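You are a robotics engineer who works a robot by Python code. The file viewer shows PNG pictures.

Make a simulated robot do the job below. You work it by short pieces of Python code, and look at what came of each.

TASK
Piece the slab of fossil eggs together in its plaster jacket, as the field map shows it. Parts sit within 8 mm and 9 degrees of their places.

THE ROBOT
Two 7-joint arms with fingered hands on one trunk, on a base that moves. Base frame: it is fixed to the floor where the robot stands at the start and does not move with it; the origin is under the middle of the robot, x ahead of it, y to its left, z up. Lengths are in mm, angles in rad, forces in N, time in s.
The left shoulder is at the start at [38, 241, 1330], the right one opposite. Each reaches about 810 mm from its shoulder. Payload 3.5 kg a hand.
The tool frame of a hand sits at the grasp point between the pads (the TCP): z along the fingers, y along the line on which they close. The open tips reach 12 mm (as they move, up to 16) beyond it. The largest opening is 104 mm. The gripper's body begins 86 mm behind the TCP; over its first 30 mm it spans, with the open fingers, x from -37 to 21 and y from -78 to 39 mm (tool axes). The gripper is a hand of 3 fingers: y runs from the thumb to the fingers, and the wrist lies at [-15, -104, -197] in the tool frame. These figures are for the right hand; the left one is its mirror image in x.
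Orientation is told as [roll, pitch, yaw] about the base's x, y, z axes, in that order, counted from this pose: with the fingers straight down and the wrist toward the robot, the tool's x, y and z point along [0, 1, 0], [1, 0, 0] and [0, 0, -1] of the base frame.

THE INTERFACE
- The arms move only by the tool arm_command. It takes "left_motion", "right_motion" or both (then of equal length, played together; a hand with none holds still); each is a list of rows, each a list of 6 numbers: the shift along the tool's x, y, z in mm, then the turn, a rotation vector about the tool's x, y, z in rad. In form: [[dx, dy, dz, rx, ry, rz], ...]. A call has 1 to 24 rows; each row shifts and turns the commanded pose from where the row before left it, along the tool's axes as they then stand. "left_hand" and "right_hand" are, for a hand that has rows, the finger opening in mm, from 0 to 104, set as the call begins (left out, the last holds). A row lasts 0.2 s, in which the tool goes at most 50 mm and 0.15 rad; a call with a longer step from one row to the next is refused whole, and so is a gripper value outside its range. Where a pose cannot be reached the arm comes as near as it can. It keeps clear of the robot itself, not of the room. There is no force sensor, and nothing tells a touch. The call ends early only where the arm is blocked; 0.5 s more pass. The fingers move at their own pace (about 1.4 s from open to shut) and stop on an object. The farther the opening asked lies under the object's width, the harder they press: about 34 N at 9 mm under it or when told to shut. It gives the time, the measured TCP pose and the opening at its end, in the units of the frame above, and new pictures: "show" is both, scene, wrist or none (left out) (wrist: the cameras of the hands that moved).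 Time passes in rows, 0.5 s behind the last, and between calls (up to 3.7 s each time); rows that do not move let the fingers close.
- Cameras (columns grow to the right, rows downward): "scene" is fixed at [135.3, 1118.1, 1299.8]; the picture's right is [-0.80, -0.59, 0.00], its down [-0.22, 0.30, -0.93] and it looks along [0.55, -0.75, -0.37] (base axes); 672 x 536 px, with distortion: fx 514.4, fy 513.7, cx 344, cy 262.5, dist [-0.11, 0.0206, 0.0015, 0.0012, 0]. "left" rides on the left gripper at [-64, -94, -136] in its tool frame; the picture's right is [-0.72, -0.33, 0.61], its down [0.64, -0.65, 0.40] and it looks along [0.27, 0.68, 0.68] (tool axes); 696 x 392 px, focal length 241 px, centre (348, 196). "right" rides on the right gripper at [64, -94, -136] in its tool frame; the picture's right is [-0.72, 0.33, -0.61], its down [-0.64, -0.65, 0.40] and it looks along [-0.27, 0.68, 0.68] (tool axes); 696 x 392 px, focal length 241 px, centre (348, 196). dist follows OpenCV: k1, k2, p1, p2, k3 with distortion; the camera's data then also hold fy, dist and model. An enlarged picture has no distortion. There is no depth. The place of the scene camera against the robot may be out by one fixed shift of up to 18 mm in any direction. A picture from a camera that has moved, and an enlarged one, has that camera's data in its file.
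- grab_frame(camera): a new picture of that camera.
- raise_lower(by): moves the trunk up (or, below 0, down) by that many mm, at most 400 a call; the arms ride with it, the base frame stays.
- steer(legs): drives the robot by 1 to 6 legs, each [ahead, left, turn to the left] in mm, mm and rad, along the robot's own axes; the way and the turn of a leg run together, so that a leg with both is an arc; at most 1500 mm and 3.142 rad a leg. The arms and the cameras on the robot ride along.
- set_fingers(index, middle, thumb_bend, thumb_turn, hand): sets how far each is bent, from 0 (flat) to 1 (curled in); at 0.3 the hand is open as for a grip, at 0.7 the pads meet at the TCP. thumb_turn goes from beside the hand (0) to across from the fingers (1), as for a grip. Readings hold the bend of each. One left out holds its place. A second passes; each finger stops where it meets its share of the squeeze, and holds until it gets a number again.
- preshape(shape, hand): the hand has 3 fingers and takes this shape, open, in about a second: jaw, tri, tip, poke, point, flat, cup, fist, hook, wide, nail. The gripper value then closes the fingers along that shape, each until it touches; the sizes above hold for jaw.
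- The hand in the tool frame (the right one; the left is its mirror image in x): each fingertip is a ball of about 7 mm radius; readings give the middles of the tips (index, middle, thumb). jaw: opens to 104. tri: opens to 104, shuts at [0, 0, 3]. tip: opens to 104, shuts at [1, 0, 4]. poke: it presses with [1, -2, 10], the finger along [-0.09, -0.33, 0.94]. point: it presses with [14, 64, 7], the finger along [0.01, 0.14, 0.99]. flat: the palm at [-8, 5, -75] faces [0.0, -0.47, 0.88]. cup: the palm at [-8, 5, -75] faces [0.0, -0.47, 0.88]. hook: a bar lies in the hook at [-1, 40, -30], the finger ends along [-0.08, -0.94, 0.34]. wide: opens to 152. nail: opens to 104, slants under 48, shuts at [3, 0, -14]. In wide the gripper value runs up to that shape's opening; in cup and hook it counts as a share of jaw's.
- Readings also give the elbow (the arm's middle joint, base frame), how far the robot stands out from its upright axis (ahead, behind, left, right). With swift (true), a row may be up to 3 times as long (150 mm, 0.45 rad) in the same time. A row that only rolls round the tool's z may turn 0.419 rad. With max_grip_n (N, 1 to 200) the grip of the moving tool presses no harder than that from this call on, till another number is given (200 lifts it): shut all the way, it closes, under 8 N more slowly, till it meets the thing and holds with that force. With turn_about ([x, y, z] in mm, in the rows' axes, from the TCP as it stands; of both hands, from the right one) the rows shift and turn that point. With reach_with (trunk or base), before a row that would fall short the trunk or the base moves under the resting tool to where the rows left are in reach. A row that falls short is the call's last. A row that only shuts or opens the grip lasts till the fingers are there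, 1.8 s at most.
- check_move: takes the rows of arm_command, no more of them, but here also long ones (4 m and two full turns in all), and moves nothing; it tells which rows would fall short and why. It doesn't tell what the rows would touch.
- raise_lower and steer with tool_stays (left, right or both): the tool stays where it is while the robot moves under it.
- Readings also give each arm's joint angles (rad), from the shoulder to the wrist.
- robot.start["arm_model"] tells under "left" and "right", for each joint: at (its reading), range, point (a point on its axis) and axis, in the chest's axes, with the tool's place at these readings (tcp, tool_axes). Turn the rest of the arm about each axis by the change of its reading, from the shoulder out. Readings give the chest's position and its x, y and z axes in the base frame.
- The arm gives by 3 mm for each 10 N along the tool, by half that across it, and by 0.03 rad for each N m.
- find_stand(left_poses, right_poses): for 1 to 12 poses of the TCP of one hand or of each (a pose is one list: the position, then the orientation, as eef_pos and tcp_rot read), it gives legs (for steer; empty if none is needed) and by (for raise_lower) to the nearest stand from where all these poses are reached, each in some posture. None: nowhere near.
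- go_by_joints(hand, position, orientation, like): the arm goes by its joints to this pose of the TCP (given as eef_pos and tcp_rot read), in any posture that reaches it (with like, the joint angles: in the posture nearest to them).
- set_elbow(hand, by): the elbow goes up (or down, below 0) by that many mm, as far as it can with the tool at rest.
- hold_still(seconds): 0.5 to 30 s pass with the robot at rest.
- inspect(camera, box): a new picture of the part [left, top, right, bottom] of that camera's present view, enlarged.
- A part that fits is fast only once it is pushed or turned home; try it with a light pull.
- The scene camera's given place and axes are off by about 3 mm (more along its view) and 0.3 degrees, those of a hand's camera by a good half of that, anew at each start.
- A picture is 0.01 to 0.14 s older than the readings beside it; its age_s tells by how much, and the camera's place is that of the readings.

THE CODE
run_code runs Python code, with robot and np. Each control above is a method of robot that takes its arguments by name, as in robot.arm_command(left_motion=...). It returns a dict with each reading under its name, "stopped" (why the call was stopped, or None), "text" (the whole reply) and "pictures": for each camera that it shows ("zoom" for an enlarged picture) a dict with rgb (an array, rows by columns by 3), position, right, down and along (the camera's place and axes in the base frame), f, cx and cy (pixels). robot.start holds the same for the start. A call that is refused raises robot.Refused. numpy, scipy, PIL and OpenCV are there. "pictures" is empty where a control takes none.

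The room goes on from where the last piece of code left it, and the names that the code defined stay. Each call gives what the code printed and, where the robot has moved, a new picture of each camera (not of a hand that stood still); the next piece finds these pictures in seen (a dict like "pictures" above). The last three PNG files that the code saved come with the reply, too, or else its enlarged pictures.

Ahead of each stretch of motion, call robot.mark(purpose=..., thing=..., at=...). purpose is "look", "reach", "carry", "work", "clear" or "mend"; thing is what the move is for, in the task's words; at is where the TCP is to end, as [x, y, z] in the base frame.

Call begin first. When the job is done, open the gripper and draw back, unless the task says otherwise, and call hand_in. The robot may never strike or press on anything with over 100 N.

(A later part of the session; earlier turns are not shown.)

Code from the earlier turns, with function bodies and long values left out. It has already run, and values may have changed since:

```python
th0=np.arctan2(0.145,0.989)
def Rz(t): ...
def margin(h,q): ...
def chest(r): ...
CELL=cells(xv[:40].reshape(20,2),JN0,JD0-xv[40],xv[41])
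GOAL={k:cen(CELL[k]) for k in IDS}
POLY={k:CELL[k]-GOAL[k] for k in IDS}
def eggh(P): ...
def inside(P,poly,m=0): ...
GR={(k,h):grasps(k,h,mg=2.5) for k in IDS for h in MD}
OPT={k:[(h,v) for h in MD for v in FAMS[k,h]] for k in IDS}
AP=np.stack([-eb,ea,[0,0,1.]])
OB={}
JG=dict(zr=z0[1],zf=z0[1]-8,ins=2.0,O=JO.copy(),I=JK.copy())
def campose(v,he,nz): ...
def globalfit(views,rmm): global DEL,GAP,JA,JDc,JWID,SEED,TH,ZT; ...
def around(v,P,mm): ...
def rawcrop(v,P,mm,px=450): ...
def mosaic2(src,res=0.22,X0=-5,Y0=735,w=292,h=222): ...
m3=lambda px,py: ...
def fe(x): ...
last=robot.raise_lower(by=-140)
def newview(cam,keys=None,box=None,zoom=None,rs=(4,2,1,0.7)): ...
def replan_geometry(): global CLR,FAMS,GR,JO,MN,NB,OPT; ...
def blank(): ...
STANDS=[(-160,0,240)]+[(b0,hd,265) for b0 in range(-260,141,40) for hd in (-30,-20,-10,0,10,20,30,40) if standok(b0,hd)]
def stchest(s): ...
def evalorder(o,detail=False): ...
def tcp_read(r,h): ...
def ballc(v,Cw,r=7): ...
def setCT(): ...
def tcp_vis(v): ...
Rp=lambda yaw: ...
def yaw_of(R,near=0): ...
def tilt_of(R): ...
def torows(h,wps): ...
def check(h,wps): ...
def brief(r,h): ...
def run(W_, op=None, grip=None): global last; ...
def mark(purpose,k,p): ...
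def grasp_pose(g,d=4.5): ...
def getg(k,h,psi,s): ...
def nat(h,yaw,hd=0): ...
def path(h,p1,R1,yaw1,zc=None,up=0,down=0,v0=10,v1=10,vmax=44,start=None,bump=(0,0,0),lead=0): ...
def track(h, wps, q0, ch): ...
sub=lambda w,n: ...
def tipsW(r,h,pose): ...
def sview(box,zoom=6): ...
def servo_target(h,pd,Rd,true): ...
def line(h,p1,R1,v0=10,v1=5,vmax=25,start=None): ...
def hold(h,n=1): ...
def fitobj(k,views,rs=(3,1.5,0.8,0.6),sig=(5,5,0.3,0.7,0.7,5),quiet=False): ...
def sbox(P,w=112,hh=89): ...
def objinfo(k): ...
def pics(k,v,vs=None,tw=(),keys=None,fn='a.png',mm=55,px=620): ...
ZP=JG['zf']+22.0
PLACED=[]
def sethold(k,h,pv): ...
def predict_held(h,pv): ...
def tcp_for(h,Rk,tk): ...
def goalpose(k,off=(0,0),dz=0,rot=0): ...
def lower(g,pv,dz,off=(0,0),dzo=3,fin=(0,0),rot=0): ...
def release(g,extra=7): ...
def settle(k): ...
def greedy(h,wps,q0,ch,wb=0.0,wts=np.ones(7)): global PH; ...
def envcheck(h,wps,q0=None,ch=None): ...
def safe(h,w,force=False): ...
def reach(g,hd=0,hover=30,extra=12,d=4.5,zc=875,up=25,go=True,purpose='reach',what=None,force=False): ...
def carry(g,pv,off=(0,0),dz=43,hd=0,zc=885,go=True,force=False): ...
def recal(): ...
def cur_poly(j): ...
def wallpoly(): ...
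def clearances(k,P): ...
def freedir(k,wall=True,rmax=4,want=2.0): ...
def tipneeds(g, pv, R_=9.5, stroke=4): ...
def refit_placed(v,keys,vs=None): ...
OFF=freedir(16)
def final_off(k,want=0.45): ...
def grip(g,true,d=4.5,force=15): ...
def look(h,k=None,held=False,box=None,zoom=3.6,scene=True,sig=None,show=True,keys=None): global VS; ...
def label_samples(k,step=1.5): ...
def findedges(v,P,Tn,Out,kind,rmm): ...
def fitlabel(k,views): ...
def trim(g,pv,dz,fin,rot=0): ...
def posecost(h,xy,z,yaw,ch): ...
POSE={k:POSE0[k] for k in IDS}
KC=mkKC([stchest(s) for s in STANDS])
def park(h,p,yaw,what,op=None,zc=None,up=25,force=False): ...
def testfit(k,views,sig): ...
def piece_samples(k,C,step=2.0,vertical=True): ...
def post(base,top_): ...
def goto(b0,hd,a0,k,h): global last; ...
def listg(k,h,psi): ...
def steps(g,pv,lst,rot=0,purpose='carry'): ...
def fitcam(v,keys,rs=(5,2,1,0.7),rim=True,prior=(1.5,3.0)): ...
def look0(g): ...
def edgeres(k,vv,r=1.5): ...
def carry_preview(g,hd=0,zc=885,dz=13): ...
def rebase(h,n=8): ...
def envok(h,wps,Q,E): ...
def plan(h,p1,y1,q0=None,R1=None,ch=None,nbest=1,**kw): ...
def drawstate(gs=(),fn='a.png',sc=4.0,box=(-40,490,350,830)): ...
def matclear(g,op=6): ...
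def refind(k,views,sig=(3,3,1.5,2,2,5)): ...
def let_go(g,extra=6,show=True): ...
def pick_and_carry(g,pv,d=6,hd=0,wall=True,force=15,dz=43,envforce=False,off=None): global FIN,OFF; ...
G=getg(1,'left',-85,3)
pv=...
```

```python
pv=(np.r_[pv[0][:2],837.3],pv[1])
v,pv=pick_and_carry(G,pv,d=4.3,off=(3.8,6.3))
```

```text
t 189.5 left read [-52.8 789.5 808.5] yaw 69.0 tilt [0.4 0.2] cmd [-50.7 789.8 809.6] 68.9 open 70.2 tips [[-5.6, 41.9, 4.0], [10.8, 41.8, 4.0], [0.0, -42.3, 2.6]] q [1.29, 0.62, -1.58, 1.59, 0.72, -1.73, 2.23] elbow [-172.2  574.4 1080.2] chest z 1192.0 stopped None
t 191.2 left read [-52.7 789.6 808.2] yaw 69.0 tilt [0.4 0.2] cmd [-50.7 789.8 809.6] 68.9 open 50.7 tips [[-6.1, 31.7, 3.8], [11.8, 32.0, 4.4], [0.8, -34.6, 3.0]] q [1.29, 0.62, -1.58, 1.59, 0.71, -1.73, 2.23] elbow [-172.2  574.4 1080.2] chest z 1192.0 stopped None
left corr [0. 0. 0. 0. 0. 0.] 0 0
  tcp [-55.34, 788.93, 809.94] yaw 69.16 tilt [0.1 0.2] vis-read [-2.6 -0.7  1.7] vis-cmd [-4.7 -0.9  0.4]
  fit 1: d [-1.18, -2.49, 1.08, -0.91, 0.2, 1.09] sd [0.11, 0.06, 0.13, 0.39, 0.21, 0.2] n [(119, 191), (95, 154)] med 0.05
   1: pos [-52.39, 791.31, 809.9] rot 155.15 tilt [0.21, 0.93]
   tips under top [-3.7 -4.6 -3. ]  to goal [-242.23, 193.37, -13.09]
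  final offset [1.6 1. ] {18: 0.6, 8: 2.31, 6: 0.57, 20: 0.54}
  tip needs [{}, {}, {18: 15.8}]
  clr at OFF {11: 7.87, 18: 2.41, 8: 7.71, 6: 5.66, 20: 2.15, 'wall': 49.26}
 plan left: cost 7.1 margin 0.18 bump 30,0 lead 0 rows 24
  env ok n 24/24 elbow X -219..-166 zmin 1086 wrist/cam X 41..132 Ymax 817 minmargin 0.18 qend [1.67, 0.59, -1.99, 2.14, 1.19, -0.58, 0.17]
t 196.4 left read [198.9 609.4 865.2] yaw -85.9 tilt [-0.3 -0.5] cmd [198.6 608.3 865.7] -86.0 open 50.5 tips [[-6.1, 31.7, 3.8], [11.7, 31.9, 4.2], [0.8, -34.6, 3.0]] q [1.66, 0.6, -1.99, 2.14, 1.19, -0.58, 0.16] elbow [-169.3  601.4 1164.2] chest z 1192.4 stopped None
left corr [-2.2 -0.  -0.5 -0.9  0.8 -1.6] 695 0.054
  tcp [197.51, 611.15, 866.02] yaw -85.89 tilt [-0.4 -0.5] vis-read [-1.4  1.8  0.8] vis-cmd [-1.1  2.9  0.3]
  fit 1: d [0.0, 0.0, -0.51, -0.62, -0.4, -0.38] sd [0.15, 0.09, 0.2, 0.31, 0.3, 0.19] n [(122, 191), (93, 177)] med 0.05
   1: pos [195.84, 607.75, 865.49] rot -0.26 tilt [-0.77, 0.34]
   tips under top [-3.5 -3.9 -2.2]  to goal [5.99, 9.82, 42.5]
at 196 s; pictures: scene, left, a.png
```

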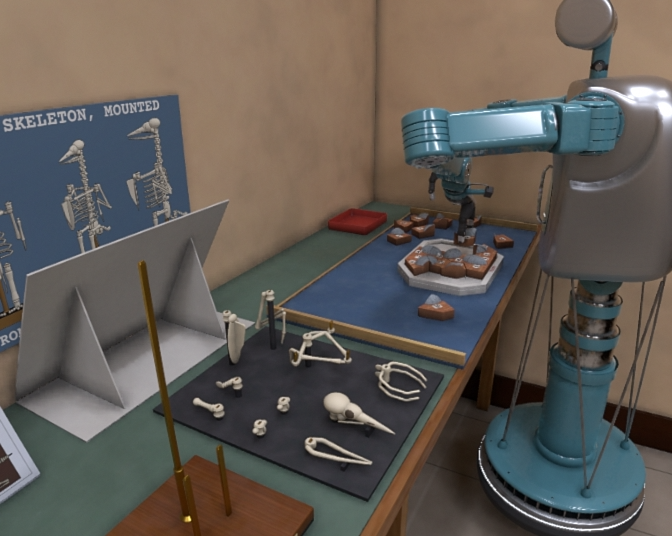

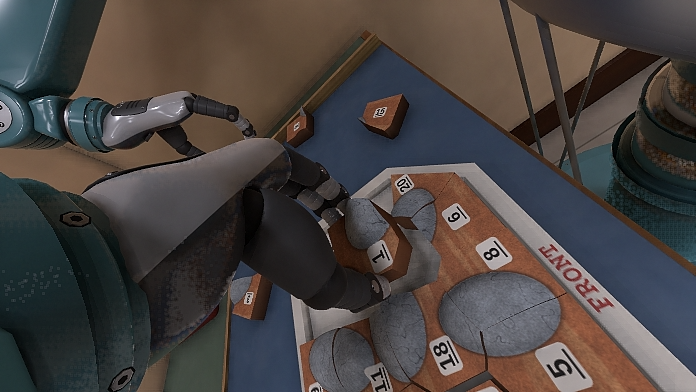

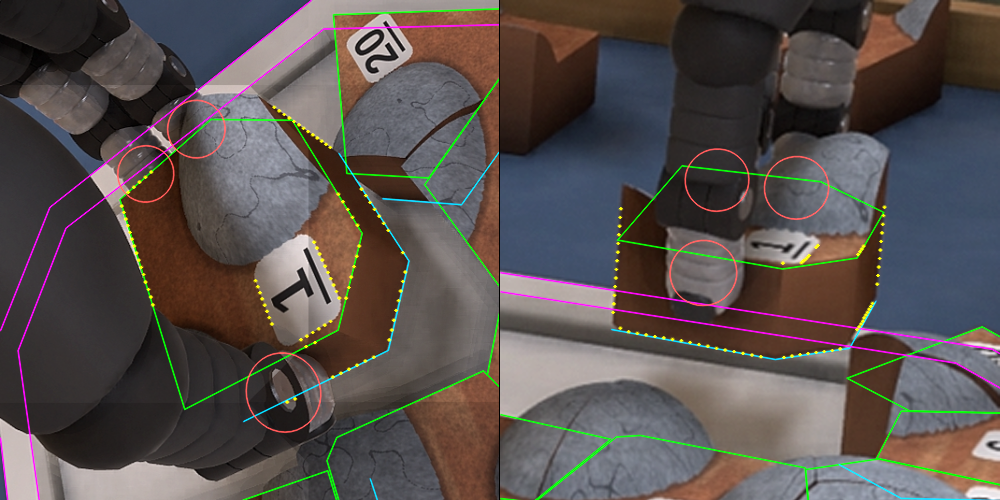

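```python
def tipneeds(g,pv,R_=9.5,stroke=4,off=(0,0),quiet=False):
    h=g['h'];k=g['k'];p,R=tcp_for(h,*goalpose(k,off,0));tw=tipsW(last,h,(p,R));yv=R[:2,1];out=[];need_=0
    gx,gy=np.meshgrid(np.arange(-12,12.1,1.),np.arange(-12,12.1,1.));D=np.stack([gx.ravel(),gy.ravel()],1);rr=np.linalg.norm(D,axis=1);D=D[rr<8.5];rr=rr[rr<8.5]
    for t,sg in zip(tw,(1,1,-1)):
        c0_=t[:2]+yv*sg*1.5;nd={}
        P=np.vstack([c0_+yv*sg*o+D for o in(0,stroke/2,stroke)]);hh=np.tile(np.sqrt(8.5**2-rr**2),3)
        N=np.array([c0_+yv*sg*o+R[:2,0]*a for o in np.arange(1,6+stroke,1.) for a in(-4,0,4)]);P=np.vstack([P,N]);hh=np.r_[hh,np.full(len(N),R_)]
        for j in PLACED:
            if j==k: continue
            Rj,tj=OB[j];L=(P-tj[:2])@Rj[:2,:2];m=inside(L,POLY[j])
            if m.any(): nd[j]=round(float((eggh(L[m]+GOAL[j])+hh[m]).max()+ZP-t[2]),1)
        m=inside(P,JG['O'])&~inside(P,JG['I'])
        if m.any(): nd['rim']=round(float(hh[m].max()+JG['zr']-t[2]),1)
        out.append(nd);need_=max([need_]+list(nd.values()))
    if not quiet: print('  tip needs',np.round(off,1),out)
    return need_
refit_placed(v,[18,8,6,20,11],VS);blank()
for o in ((3.8,6.3),(3,4.5),(2.4,3),(1.6,1.5),(0.5,0.6),(0,0)):
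    tipneeds(G,pv,off=o,stroke=0);print({j:round(float(x),2) for j,x in clearances(1,CELL[1]+o).items()})
tipneeds(G,pv,off=(0,0.3))
```

```text
   18: off nominal [1.5, -0.07] rot -0.22 moved [0.03, -0.03, 0.09] sd [0.05, 0.1, 0.37] n 111 med 0.04
   8: off nominal [0.05, 0.09] rot -0.01 moved [-0.06, -0.01, -0.05] sd [0.1, 0.04, 0.2] n 155 med 0.02
   6: off nominal [-0.5, 0.86] rot 0.16 moved [-0.03, -0.02, 0.02] sd [0.1, 0.04, 0.18] n 214 med 0.04
   20: off nominal [-0.27, -1.21] rot -0.04 moved [-0.04, -0.07, 0.13] sd [0.1, 0.06, 0.18] n 170 med 0.03
   11: off nominal [-0.46, -0.65] rot 0.07 moved [-0.26, -0.53, 0.12] sd [0.1, 0.17, 0.42] n 37 med 0.03
  tip needs [3.8 6.3] [{}, {}, {18: 21.9}]
{11: 8.01, 18: 2.41, 8: 7.76, 6: 5.67, 20: 2.17, 'wall': 49.26}
  tip needs [3.  4.5] [{}, {}, {18: 20.7}]
{11: 7.47, 18: 1.74, 8: 5.89, 6: 3.95, 20: 1.67, 'wall': 48.65}
  tip needs [2.4 3. ] [{}, {}, {18: 19.3}]
{11: 7.09, 18: 1.25, 8: 4.38, 6: 2.5, 20: 1.2, 'wall': 48.09}
  tip needs [1.6 1.5] [{}, {}, {18: 17.5}]
{11: 6.5, 18: 0.56, 8: 2.73, 6: 1.08, 20: 0.88, 'wall': 47.67}
  tip needs [0.5 0.6] [{}, {}, {18: 15.8}]
{11: 5.54, 18: -0.47, 8: 1.33, 6: 0.27, 20: 1.18, 'wall': 47.84}
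  tip needs [0 0] [{}, {}, {18: 14.8}]
{11: 5.13, 18: -0.93, 8: 0.55, 6: -0.29, 20: 1.19, 'wall': 47.24}
  tip needs [0.  0.3] [{}, {}, {18: 15.2}]
at 196 s; pictures: none, as the robot has not moved
```

```python
steps(G,pv,[((3.9,6.2),23.5),((2.6,3.2),20)])
v,pv=look('left',1,held=True,keys=PLACED+[1],sig=(1,1,0.5,1.5,1.5,4));sethold(1,'left',pv)
print({j:round(float(x),2) for j,x in clearances(1,cur_poly(1)).items()});tipneeds(G,pv,off=(0,0.2))
```

```text
t 197.9 left read [194.6 604.6 842.5] yaw -85.9 tilt [ 0.3 -0.2] cmd [195.2 601.7 843.2] -85.7 open 50.5 tips [[-6.1, 31.7, 3.8], [11.7, 31.9, 4.2], [0.8, -34.6, 3.0]] q [1.6, 0.6, -2.0, 2.13, 1.1, -0.58, 0.2] elbow [-169.9  591.5 1146.7] chest z 1192.4 stopped None
left corr [-0.4 -0.4 -1.1  0.2  0.   1.3] 669 0.048
  tcp [193.61, 604.66, 842.38] yaw -85.81 tilt [ 0.3 -0.3] vis-read [-0.9  0.1 -0.1] vis-cmd [-1.6  3.  -0.8]
  fit 1: d [-0.14, -0.16, 0.31, -0.02, 0.21, -0.08] sd [0.16, 0.11, 0.23, 0.37, 0.37, 0.2] n [(114, 173), (38, 139)] med 0.04
   1: pos [191.8, 601.1, 842.15] rot -0.27 tilt [0.09, 0.18]
   tips under top [-3.6 -4.1 -2.7]  to goal [1.96, 3.17, 19.17]
{11: 6.72, 18: 0.85, 8: 4.18, 6: 2.65, 20: 1.62, 'wall': 48.56}
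  tip needs [0.  0.2] [{}, {}, {18: 15.6}]
at 198 s; pictures: scene, left, a.png
```

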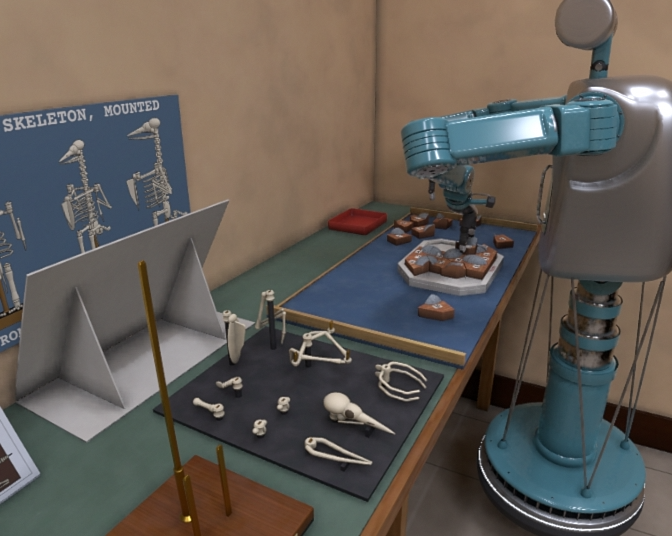

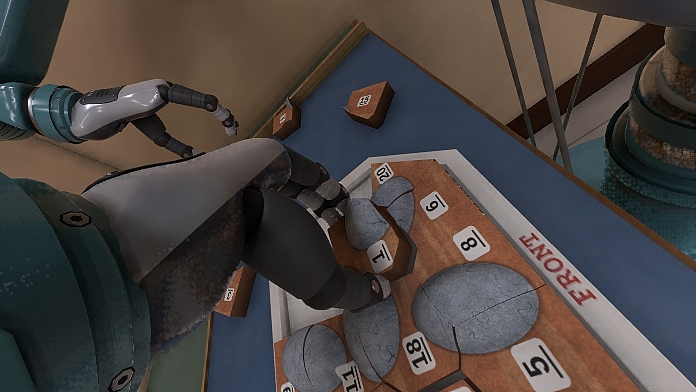

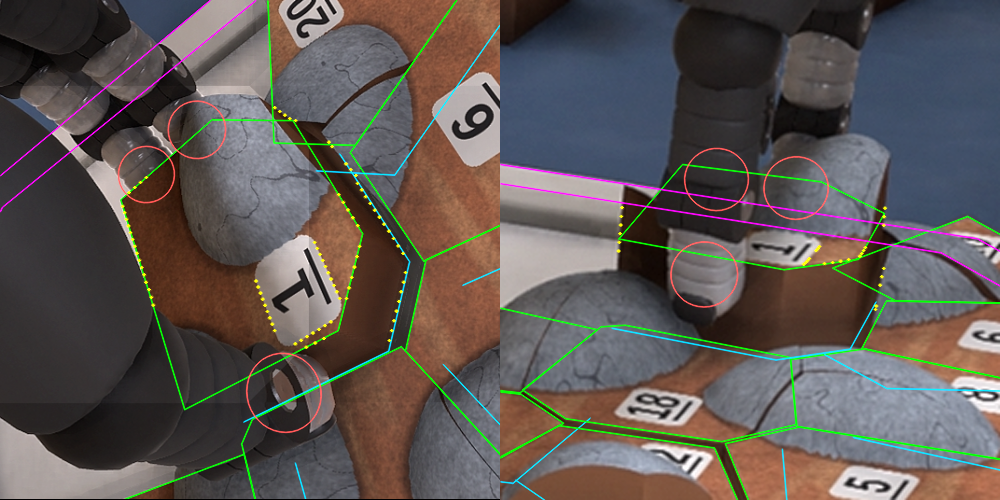

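```python
steps(G,pv,[((1.4,1.1),17.2),((0.0,-0.1),15)])
v,pv=look('left',1,held=True,keys=PLACED+[1],sig=(1,1,0.5,1.5,1.5,4));sethold(1,'left',pv);refit_placed(v,[18,8,6,20],VS)
print({j:round(float(x),2) for j,x in clearances(1,cur_poly(1)).items()});tipneeds(G,pv,off=OB[1][1][:2]-GOAL[1])
```

```text
t 198.6 left read [192.6 599.4 838.9] yaw -85.5 tilt [ 0.3 -0.2] cmd [193.2 598.4 839. ] -85.5 open 50.5 tips [[-6.1, 31.7, 3.8], [11.7, 31.9, 4.2], [0.8, -34.6, 3.0]] q [1.58, 0.61, -2.0, 2.14, 1.06, -0.59, 0.22] elbow [-170.6  597.1 1144.6] chest z 1192.4 stopped None
left corr [-1.2 -0.1  1.4  0.5  0.4  2. ] 605 0.046
  tcp [192.01, 601.42, 838.94] yaw -85.27 tilt [ 0.2 -0.3] vis-read [-0.6  2.   0. ] vis-cmd [-1.2  3.  -0.1]
  fit 1: d [-0.07, -0.37, 0.09, 0.02, 0.01, 0.74] sd [0.2, 0.12, 0.25, 0.59, 0.67, 0.28] n [(59, 120), (28, 104)] med 0.03
   1: pos [190.16, 597.47, 838.8] rot 1.00 tilt [0.09, 0.13]
   tips under top [-3.7 -4.2 -2.8]  to goal [0.32, -0.46, 15.82]
   18: off nominal [0.8, -0.35] rot 0.40 moved [-0.69, -0.28, 0.62] sd [0.06, 0.11, 0.38] n 85 med 0.03
   8: off nominal [0.06, 0.05] rot -0.04 moved [0.01, -0.04, -0.03] sd [0.1, 0.05, 0.21] n 155 med 0.04
   6: off nominal [-0.39, 0.03] rot 0.71 moved [0.11, -0.83, 0.55] sd [0.11, 0.04, 0.19] n 213 med 0.05
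   20: off nominal [-0.33, -1.24] rot -0.06 moved [-0.06, -0.03, -0.01] sd [0.11, 0.07, 0.19] n 137 med 0.03
{11: 5.77, 18: -0.04, 8: 0.24, 6: -0.0, 20: 0.47, 'wall': 46.5}
  tip needs [ 0.3 -0.5] [{}, {}, {18: 16.2}]
at 199 s; pictures: scene, left, a.png
```

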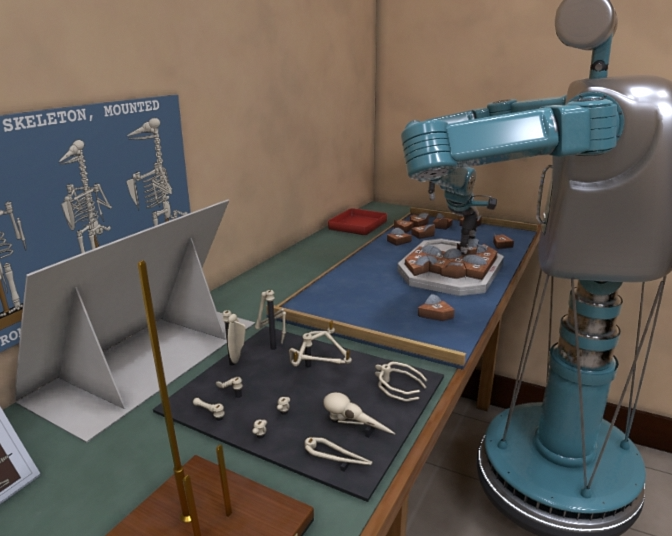

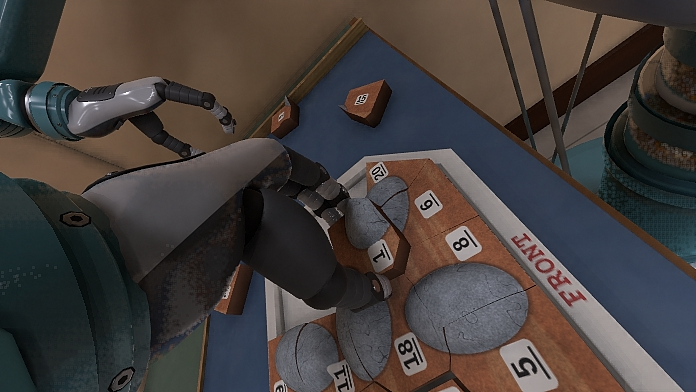

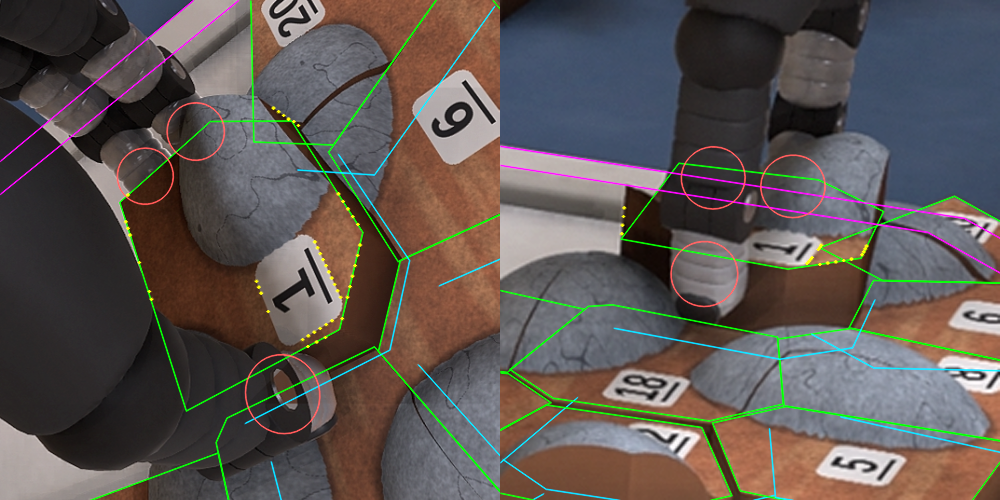

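```python
ok,v,pv=let_go(G,3.5);print(ok);refit_placed(v,[18,6,8,20],VS)
```

```text
t 199.8 left read [192.4 599.  839.3] yaw -85.5 tilt [ 0.3 -0.2] cmd [193.2 598.4 839. ] -85.5 open 60.6 tips [[-6.3, 37.2, 3.6], [10.7, 38.0, 3.7], [-0.2, -38.8, 3.3]] q [1.58, 0.61, -2.0, 2.14, 1.06, -0.59, 0.22] elbow [-170.6  597.1 1144.6] chest z 1192.4 stopped None
left corr [-1.5 -0.2  1.1  0.8 -0.   1.6] 626 0.046
  tcp [191.65, 600.92, 839.11] yaw -85.31 tilt [ 0.3 -0.3] vis-read [-0.8  1.9 -0.2] vis-cmd [-1.6  2.5  0.1]
  fit 1: d [0.3, 3.22, -0.07, -0.03, 0.26, -1.43] sd [0.27, 0.22, 0.48, 0.57, 0.39, 0.21] n [(82, 112), (23, 70)] med 0.02
   1: pos [190.47, 600.69, 822.92] rot -0.42 tilt [0.26, 0.03]
   tips under top [12.6 12.4 12.9]  to goal [0.62, 2.76, -0.07]
no edges for 1
  refind 1: pos [190.5, 600.71, 822.86] rot -0.43 tilt [0.26, -0.01] to goal [0.66, 2.78, -0.12] n 105 sd [0.27, 0.22, 0.48, 0.57, 0.39, 0.21] med 0.018
   1: off nominal [0.62, 2.73] rot -0.51 moved [-0.04, -0.05, -0.08] sd [0.1, 0.06, 0.19] n 105 med 0.03
True
   18: off nominal [0.59, -0.38] rot 0.63 moved [-0.21, -0.04, 0.22] sd [0.06, 0.11, 0.37] n 88 med 0.03
   6: off nominal [-0.36, -0.9] rot 0.02 moved [0.03, -0.93, -0.68] sd [0.11, 0.04, 0.18] n 186 med 0.04
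   8: off nominal [0.06, 0.01] rot -0.05 moved [0.0, -0.04, -0.01] sd [0.1, 0.05, 0.21] n 154 med 0.04
   20: off nominal [-0.29, -1.27] rot 0.01 moved [0.04, -0.02, 0.06] sd [0.11, 0.07, 0.21] n 133 med 0.04
at 200 s; pictures: scene, left, a.png
```

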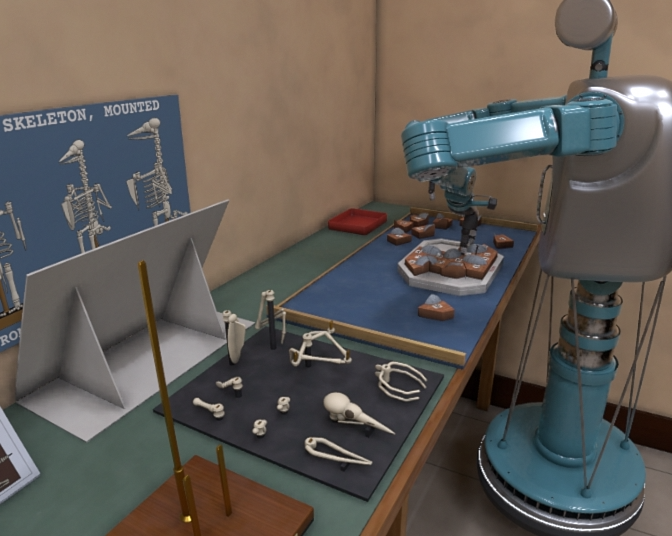

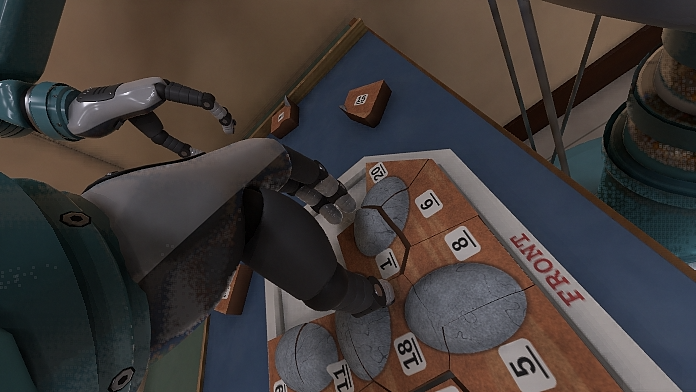

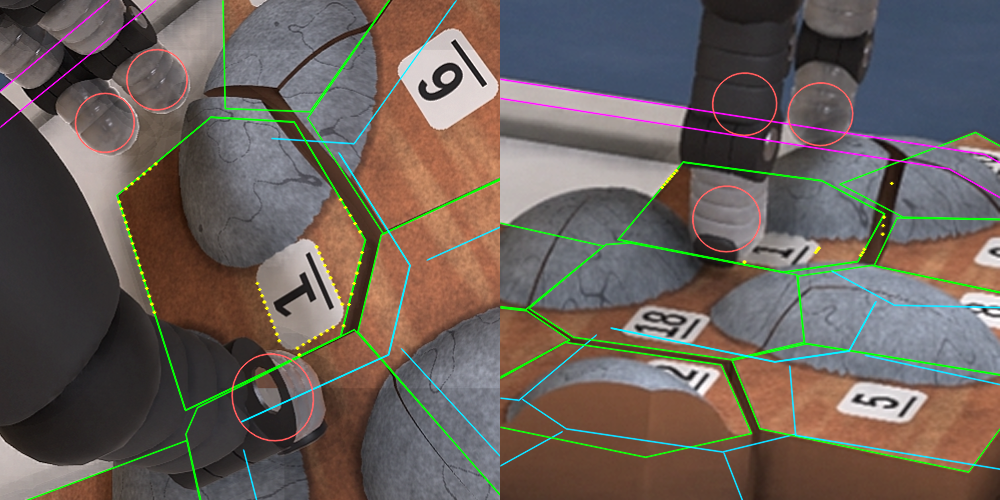

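```python
print(evalorder([15,7,2,10,3,14,9,4]) if False else '')
for h in ('left',):
    print(sorted(set((round(g['psi']),round(g['skew'])) for g in GR[15,h])))
listg(15,'left',3)
G=getg(15,'left',3,-1);print(G['balls'],G['faces'],G['w']);print(carry_preview(G));print(freedir(15,wall=False,rmax=6,want=2.5))
drawstate([G,getg(15,'left',3,-5)],sc=6,box=(140,500,330,730))
```

```text
[(-90, 5), (3, -24), (95, -5), (159, 24)]
  piece 15 psi 3 skew -24 w 46.0 s_com 0.2
   s -12 mg 3.1 H {20: 8} dist {20: 0.0} M {}
   s -10 mg 5.3 H {20: 8} dist {20: 0.0} M {}
   s -8 mg 7.5 H {20: 8} dist {20: 0.0} M {}
   s -6 mg 9.7 H {20: 8} dist {20: 0.0} M {}
   s -4 mg 11.9 H {20: 8} dist {20: 0.0} M {}
   s -2 mg 14.1 H {20: 8} dist {20: 0.0} M {}
   s 0 mg 16.3 H {20: 8} dist {20: 0.0} M {}
   s 2 mg 15.7 H {20: 8} dist {20: 0.0} M {}
   s 4 mg 13.7 H {20: 8} dist {20: 0.0} M {}
   s 6 mg 11.7 H {20: 8} dist {20: 0.0} M {}
   s 8 mg 9.7 H {20: 11} dist {20: 0.0, 1: 12.5} M {}
   s 10 mg 7.7 H {20: 13} dist {20: 0.0, 1: 10.9} M {}
   s 12 mg 5.7 H {20: 15} dist {20: 0.0, 1: 9.3} M {}
   s 14 mg 3.7 H {20: 16} dist {20: 0.0, 1: 8.0} M {}
[[  5.4  29.6]
 [-11.6  28.7]
 [  2.7 -31.6]] (2, np.int64(5)) 46.941196410347445
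 plan left: cost 4.8 margin 0.27 bump 0,0 lead 0 rows 11
  env ok n 11/11 elbow X -172..45 zmin 1086 wrist/cam X 90..313 Ymax 627 minmargin 0.27 qend [1.38, -0.13, -1.84, 1.41, 1.81, -0.87, -0.98]
 plan left: cost 7.7 margin 0.10 bump 90,0 lead 0 rows 22
  env ok n 22/22 elbow X -12..44 zmin 1068 wrist/cam X 241..340 Ymax 631 minmargin 0.10 qend [1.33, 0.06, -1.87, 2.08, 0.53, -1.84, 2.09]
pick [377.5 543.3 808.3] -134.0 place [250.3 602.5 835.5] 3.1 10 left hand would fall short: row 23, 24 (row 23: the arm would meet the robot's body; short by 11.0 mm and 0.07 rad; the last pose is in reach with the trunk moved by 50.0 mm; with reach_with the robot looks for a place from which the rows are in reach)
False
  at goal {20: 1.93, 1: -0.37, 'wall': 0.89} offset [3. 0.] clr 2.62
[3. 0.]
at 200 s; pictures: scene, a.png
```

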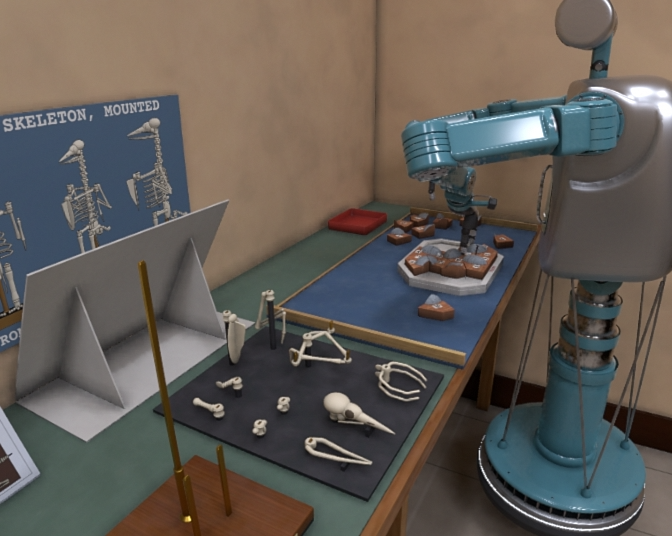

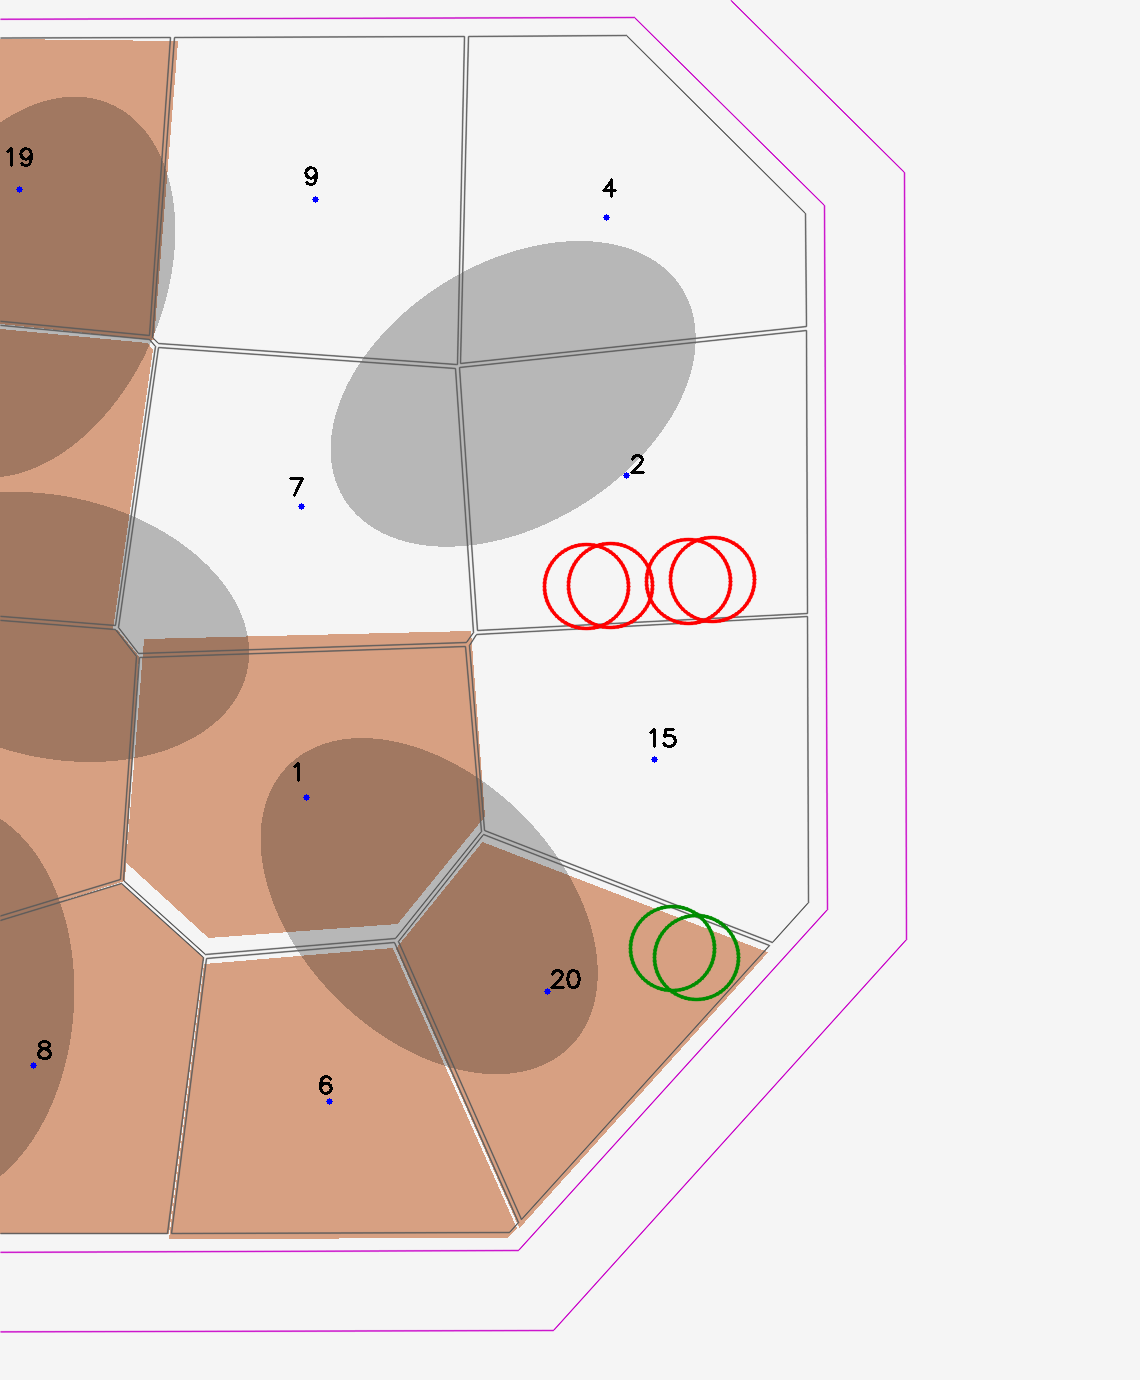

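```python
print(sorted(set((round(g['psi']),round(g['skew'])) for g in GR[15,'right'])))
listg(15,'right',159);listg(15,'right',-90);listg(15,'right',95)
for k in (7,2,9,4):
    print(k,round(np.degrees(POSE[k][2])),sorted(set((round(g['psi']),round(g['skew'])) for g in GR[k,'right'])))
s0=STANDS.index((-220,0,265))
for k in (15,7,2,9,4,3,14,10):
    print(k,[(h,round(vv[0]['psi']),round(KC[k][i,s0],1)) for i,(h,vv) in enumerate(OPT[k]) if KC[k][i,s0]<20])
```

```text
[(-90, 5), (3, -24), (95, -5), (159, 24)]
  piece 15 psi 159 skew 24 w 47.0 s_com -0.2
   s -8 mg 3.2 H {1: 19, 20: 22} dist {20: 0.0, 1: 6.8} M {}
   s -6 mg 5.2 H {1: 16, 20: 21} dist {20: 0.0, 1: 8.7} M {}
   s -4 mg 7.2 H {20: 21} dist {20: 0.0, 1: 10.6} M {}
   s -2 mg 9.2 H {20: 21} dist {20: 0.0, 1: 12.5} M {}
   s 0 mg 11.2 H {20: 20} dist {20: 0.0} M {}
   s 2 mg 11.1 H {20: 20} dist {20: 0.0} M {}
   s 4 mg 8.9 H {20: 19} dist {20: 0.0} M {}
   s 6 mg 6.7 H {20: 18} dist {20: 0.0} M {}
   s 8 mg 4.5 H {20: 17} dist {20: 0.0} M {}
  piece 15 psi -90 skew 5 w 55.1 s_com -0.1
   s -8 mg 4.5 H {1: 20} dist {20: 9.0, 1: 0.0} M {}
   s -6 mg 6.5 H {1: 19} dist {20: 10.5, 1: 0.0} M {}
   s -4 mg 8.5 H {1: 19} dist {20: 12.1, 1: 0.0} M {}
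   s -2 mg 10.5 H {1: 18} dist {1: 0.0} M {}
   s 0 mg 12.5 H {1: 16} dist {1: 0.0} M {}
   s 2 mg 14.5 H {1: 15} dist {1: 0.0} M {}
   s 4 mg 13.6 H {1: 14} dist {1: 0.0} M {}
   s 6 mg 11.6 H {1: 12} dist {1: 0.0} M {}
   s 8 mg 9.6 H {1: 9} dist {1: 0.0} M {}
   s 10 mg 7.6 H {1: 8} dist {1: 0.0} M {}
   s 12 mg 5.6 H {1: 8} dist {1: 0.0} M {}
   s 14 mg 3.6 H {1: 8} dist {1: 0.0} M {}
  piece 15 psi 95 skew -5 w 55.1 s_com 0.0
   s -8 mg 2.5 H {1: 17} dist {1: 0.0} M {}
   s -6 mg 4.5 H {1: 18} dist {1: 0.0} M {}
   s -4 mg 6.5 H {1: 19} dist {20: 11.3, 1: 0.0} M {}
   s -2 mg 5.5 H {1: 20} dist {20: 9.7, 1: 0.0} M {}
   s 0 mg 3.5 H {1: 20, 20: 14} dist {20: 8.3, 1: 0.0} M {}
7 -180 [(-178, -6), (-86, -12), (-4, 6), (82, 12)]
2 141 [(-177, 3), (-90, 4), (6, -3), (94, -4)]
9 -10 [(-91, -3), (0, -4), (86, 3), (176, 4)]
4 72 [(-174, -6), (0, 6), (89, 2)]
15 [('left', 3, np.float64(0.2)), ('left', 95, np.float64(2.3)), ('right', 95, np.float64(1.7))]
7 [('right', -4, np.float64(1.1)), ('right', 82, np.float64(1.3)), ('right', -178, np.float64(7.5))]
2 [('left', -177, np.float64(1.3)), ('right', 6, np.float64(0.7)), ('right', -177, np.float64(1.3))]
9 [('right', 0, np.float64(8.6)), ('right', 86, np.float64(9.0)), ('right', 176, np.float64(7.1))]
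4 [('right', 0, np.float64(1.7)), ('right', -174, np.float64(2.6))]
3 [('left', -94, np.float64(0.0)), ('left', -159, np.float64(1.4))]
14 []
10 []
at 200 s; pictures: none, as the robot has not moved
```

```python
for i,(h,vv) in enumerate(OPT[15]):
    if round(vv[0]['psi'])==3: print(h,[(STANDS[j][:2],round(float(KC[15][i,j]),1)) for j in np.argsort(KC[15][i])[:25] if KC[15][i,j]<20])
def virt(wps,stand):
    # the same waypoints as the arm would see them from another stand, expressed at the present stand
    x,y,h0=last['robot x, y, heading'];c=(AP@np.array([x,y,0]));hd0=np.degrees(h0-th0);c2=np.array([-stand[0],stand[2],0]);d=hd0-stand[1];Rd=Rz(np.array(np.radians(d)))
    return [(c+Rd@(p-c2),Rd@R,yw+d) for p,R,yw in wps]
G=getg(15,'left',3,0);p,y=grasp_pose(G);R,t=OB[15];loc=R.T@(p-t);pp=np.r_[GOAL[15],ZP+12]+loc
w1,q=plan('left',p,y,zc=875,up=25,down=30);w2,q2=plan('left',pp,3.1,q0=q,zc=885,up=30,down=40,start=w1[-1])
for st in ((-220,0,265),(-220,0,250),(-220,0,240),(-220,0,230),(-260,0,265),(-260,10,265),(-260,-10,265),(-180,-10,265),(-180,-20,265),(-220,-10,265),(-220,-20,265),(-220,10,250),(-200,10,240),(-180,0,240),(-160,0,240)):
    print(st,check('left',virt(sub(w1,8)+sub(w2,16),st))[:170])
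```

```text
left [((-220, -10), 0.0), ((-180, -20), 0.0), ((-100, -30), 0.1), ((-140, -20), 0.1), ((-180, -10), 0.1), ((-60, -30), 0.1), ((-220, 0), 0.2), ((-140, -30), 0.3), ((-100, -20), 0.4), ((-220, -20), 0.4), ((-180, -30), 0.5), ((-20, -30), 0.7), ((-260, 10), 0.7), ((-140, -10), 1.0), ((-180, 0), 1.4), ((-60, -20), 1.6), ((-220, 10), 1.8)]
right [((140, -30), 1.3), ((-180, -30), 1.7), ((-140, -30), 1.7), ((100, -30), 1.7), ((-100, -30), 2.0), ((140, 40), 2.0), ((140, 30), 2.1), ((100, 40), 2.3), ((100, 30), 2.6)]
 plan left: cost 4.8 margin 0.27 bump 0,0 lead 0 rows 11
 plan left: cost 7.7 margin 0.09 bump 90,0 lead 0 rows 22
(-220, 0, 265) left hand would fall short: row 23, 24 (row 23: the arm would meet the robot's body; short by 14.0 mm and 0.052 rad; another posture of the arm reaches the last pose; wit
(-220, 0, 250) every row is in reach
(-220, 0, 240) every row is in reach
(-220, 0, 230) every row is in reach
(-260, 0, 265) left hand would fall short: row 23, 24 (row 23: the arm would meet the robot's body; short by 15.0 mm and 0.052 rad; another posture of the arm reaches the last pose; wit
(-260, 10, 265) left hand would fall short: row 23 (row 23: the arm would meet the robot's body; short by 17.0 mm and 0.07 rad; another posture of the arm reaches the last pose; with rea
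(-260, -10, 265) left hand would fall short: row 23 (row 23: the arm would meet the robot's body; short by 16.0 mm and 0.052 rad; another posture of the arm reaches the last pose; with re
(-180, -10, 265) every row is in reach
(-180, -20, 265) every row is in reach
(-220, -10, 265) left hand would fall short: row 23, 24 (row 23: the arm would meet the robot's body; short by 13.0 mm and 0.052 rad; another posture of the arm reaches the last pose; wit
(-220, -20, 265) left hand would fall short: row 23 (row 23: the arm would meet the robot's body; short by 14.0 mm and 0.052 rad; another posture of the arm reaches the last pose; with re
(-220, 10, 250) every row is in reach
(-200, 10, 240) left hand would fall short: row 8 (row 8: joint 2 at its end (1 is at the shoulder); short by 7.0 mm and 0.0 rad; another posture of the arm reaches the last pose; with r
(-180, 0, 240) every row is in reach
(-160, 0, 240) every row is in reach
at 200 s; pictures: scene
```

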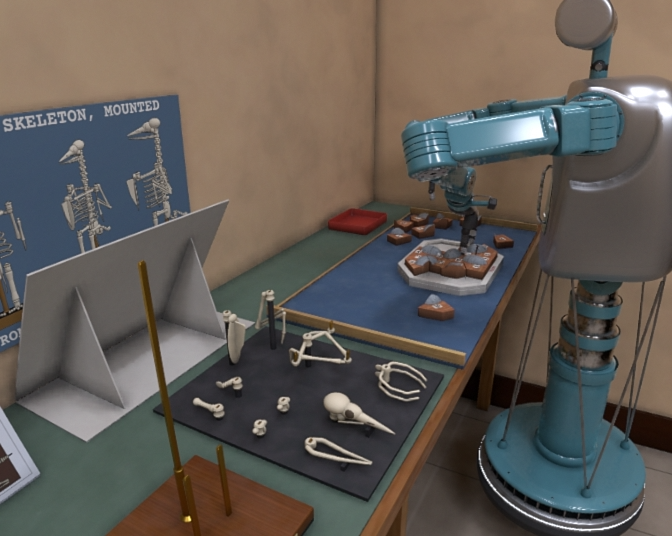

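```python
def preview_at(g,st,hd=None,dz=12):
    hd=st[1] if hd is None else hd
    h=g['h'];p,y=grasp_pose(g);y=nat(h,y,hd);R,t=OB[g['k']];loc=R.T@(p-t);pp=np.r_[GOAL[g['k']],ZP+dz]+loc;yp=nat(h,g['psi'],hd)
    (p_,R_,y_),(pp_,Rq,yp_)=virt([(p,Rp(y),y),(pp,Rp(yp),yp)],st)
    x,yy,h0=last['robot x, y, heading'];dX=-st[0]-(AP@np.array([x,yy,0]))[0]
    w1,q=plan(h,p_,y_,zc=875,up=25,down=30);Q1,E1=greedy(h,w1,last[h+'_joint angles'],chest(last),0.1)
    w2,q2=plan(h,pp_,yp_,q0=q,zc=885,up=30,down=40,start=w1[-1]);Q2,E2=greedy(h,w2,q,chest(last),0.1)
    c=AP@np.array([x,yy,0]);Rd=Rz(np.array(np.radians(st[1]-np.degrees(h0-th0))));back=lambda E:(E-c)@Rd.T+[-st[0],st[2],0]
    a=sub(w1,10);print(g['k'],h,st,'pick',round(y),'place',round(yp),'margin pick',round(margin(h,Q1[-1:]).min(),2),'path',round(margin(h,Q2).min(),2),'place',round(margin(h,Q2[-1:]).min(),2),'elbowX max',round(back(E2)[:,0].max()),check(h,a+sub(w2,24-len(a)))[:200])
listg(7,'right',-4);listg(2,'right',6)
for st in ((-220,0,265),(-220,0,248),(-235,0,248),(-220,5,248)):
    preview_at(getg(7,'right',-4,-1),st);preview_at(getg(2,'right',6,-1),st)
```

```text
piece 7 psi -4 skew 6 w 48.8 s_com -0.5
   s -10 mg 3.6 H {1: 10} dist {1: 0.0} M {}
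   s -8 mg 5.6 H {1: 10} dist {1: 0.0} M {}
   s -6 mg 7.6 H {1: 9} dist {1: 0.0} M {4: np.float64(3.8)}
   s -4 mg 9.6 H {1: 8} dist {1: 0.0} M {4: np.float64(3.1)}
   s -2 mg 11.6 H {1: 8} dist {1: 0.0} M {4: np.float64(2.8)}
   s 0 mg 13.6 H {1: 8} dist {1: 0.0} M {4: np.float64(2.8)}
   s 2 mg 15.6 H {1: 9} dist {1: 0.0} M {4: np.float64(3.3)}
   s 4 mg 15.0 H {1: 11} dist {1: 0.0} M {}
   s 6 mg 13.0 H {1: 13} dist {1: 0.0} M {}
   s 8 mg 11.0 H {1: 14} dist {19: 12.0, 1: 0.0} M {}
   s 10 mg 9.0 H {1: 15} dist {11: 12.6, 19: 10.0, 1: 0.0} M {}
   s 12 mg 7.0 H {1: 16} dist {11: 11.0, 18: 12.7, 19: 8.0, 1: 0.0} M {}
   s 14 mg 5.0 H {19: 11, 1: 17} dist {11: 9.5, 18: 10.7, 19: 6.0, 1: 0.0} M {}
  piece 2 psi 6 skew -3 w 45.5 s_com 2.0
   s -14 mg 5.3 H {} dist {} M {}
   s -12 mg 7.3 H {} dist {} M {}
   s -10 mg 9.3 H {} dist {} M {}
   s -8 mg 11.3 H {} dist {} M {}
   s -6 mg 13.3 H {} dist {} M {}
   s -4 mg 15.3 H {} dist {} M {}
   s -2 mg 17.3 H {} dist {} M {}
   s 0 mg 19.3 H {} dist {} M {}
   s 2 mg 19.7 H {} dist {} M {}
   s 4 mg 17.7 H {} dist {} M {}
   s 6 mg 15.7 H {} dist {} M {}
   s 8 mg 13.7 H {} dist {} M {}
   s 10 mg 11.7 H {} dist {} M {}
   s 12 mg 9.7 H {} dist {} M {}
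   s 14 mg 7.7 H {} dist {} M {}
 plan right: cost 1.5 margin 0.12 bump 0,0 lead 0 rows 5
 plan right: cost 10.5 margin 0.07 bump 0,60 lead -0.7 rows 28
7 right (-220, 0, 265) pick 176 place -4 margin pick 0.22 path 0.07 place 0.16 elbowX max 605 every row is in reach
 plan right: cost 2.8 margin 0.13 bump 0,0 lead 0 rows 8
 plan right: cost 8.3 margin 0.26 bump 0,60 lead 0 rows 23
2 right (-220, 0, 265) pick 147 place 6 margin pick 0.36 path 0.26 place 0.34 elbowX max 611 every row is in reach
 plan right: cost 2.0 margin 0.11 bump 0,0 lead 0 rows 5
 plan right: cost 10.3 margin 0.13 bump 0,60 lead -0.7 rows 28
7 right (-220, 0, 248) pick 176 place -4 margin pick 0.18 path 0.13 place 0.21 elbowX max 600 right hand would fall short: row 23 (row 23: the arm would meet the other arm; short by 5.0 mm and 0.017 rad; another posture of the arm reaches the last pose; with reach_with the robot looks for a pl
 plan right: cost 999.2 margin -1.00 bump -80,0 lead 0 rows 9
 plan right: cost 1000.0 margin -1.00 bump 0,0 lead 0 rows 23
Traceback (most recent call last):
  File "code128", line 12, in <module>
    preview_at(getg(7,'right',-4,-1),st);preview_at(getg(2,'right',6,-1),st)
                                         ~~~~~~~~~~^^^^^^^^^^^^^^^^^^^^^^^^^
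  File "code128", line 9, in preview_at
    a=sub(w1,10);print(g['k'],h,st,'pick',round(y),'place',round(yp),'margin pick',round(margin(h,Q1[-1:]).min(),2),'path',round(margin(h,Q2).min(),2),'place',round(margin(h,Q2[-1:]).min(),2),'elbowX max',round(back(E2)[:,0].max()),check(h,a+sub(w2,24-len(a)))[:200])
                                                                                                                                 ~~~~~~^^^^^^
  File "code19", line 38, in margin
    def margin(h,q): return np.minimum(q-MD[h]['lo'],MD[h]['hi']-q).min(-1)
                                       ~^~~~~~~~~~~~
ValueError: operands could not be broadcast together with shapes (0,) (7,)
at 200 s; pictures: scene
```

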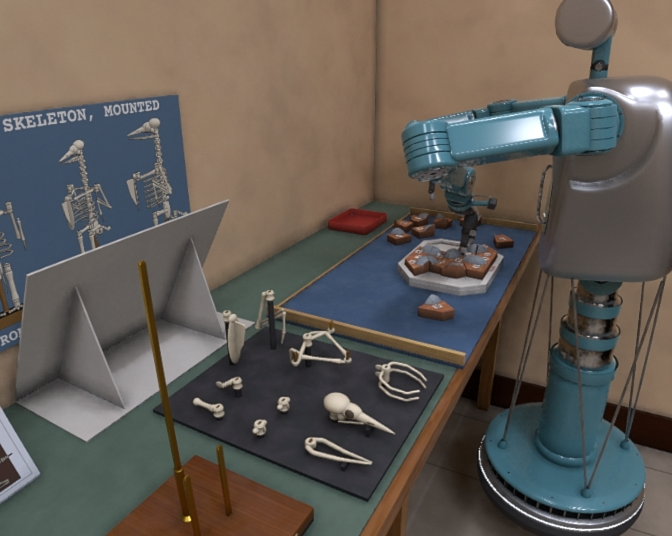

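```python
g=getg(2,'right',6,2);p,y=grasp_pose(g);y=nat('right',y,0);print(p,y)
for dY in (0,10,17,25):
    for dz in (0,30,70):
        pp=p+[0,dY,dz];w=path('right',pp,Rp(y),y,zc=885,up=0,down=10);Q,E=greedy('right',w,last['right_joint angles'],chest(last),0.1)
        print(dY,dz,len(Q),len(w),np.round(Q[-1],2) if len(Q) else None,check('right',w)[:150])
```

```text
[357.9 778.8 808.3] 147.05923180653406
0 0 8 8 [ 1.4  0.2 -1.6  0.6  2.  -1.6 -2.2] every row is in reach
0 30 7 7 [ 1.4  0.2 -1.6  0.7  2.  -1.6 -2.1] every row is in reach
0 70 7 7 [ 1.5  0.3 -1.6  0.8  2.  -1.7 -2. ] every row is in reach
10 0 8 8 [ 1.4  0.1 -1.6  0.3  2.  -1.7 -2.3] every row is in reach
10 30 7 7 [ 1.4  0.2 -1.6  0.6  2.  -1.7 -2.2] every row is in reach
10 70 7 7 [ 1.5  0.2 -1.6  0.7  2.  -1.7 -2.1] every row is in reach
17 0 6 8 [ 1.4  0.1 -1.6  0.4  2.  -1.7 -2.3] every row is in reach
17 30 7 7 [ 1.4  0.1 -1.6  0.4  2.  -1.7 -2.3] every row is in reach
17 70 7 7 [ 1.5  0.2 -1.6  0.6  2.  -1.7 -2.1] every row is in reach
25 0 5 8 [ 1.5  0.2 -1.6  0.5  2.  -1.8 -2.3] right hand would fall short: row 7, 8 (row 7: the arm is stretched; short by 18.0 mm and 0.0 rad; the last pose is in reach with the trunk moved by -1
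25 30 5 7 [ 1.5  0.2 -1.6  0.5  2.  -1.8 -2.2] every row is in reach
25 70 7 7 [ 1.5  0.1 -1.6  0.5  2.  -1.8 -2.2] every row is in reach
at 200 s; pictures: scene
```

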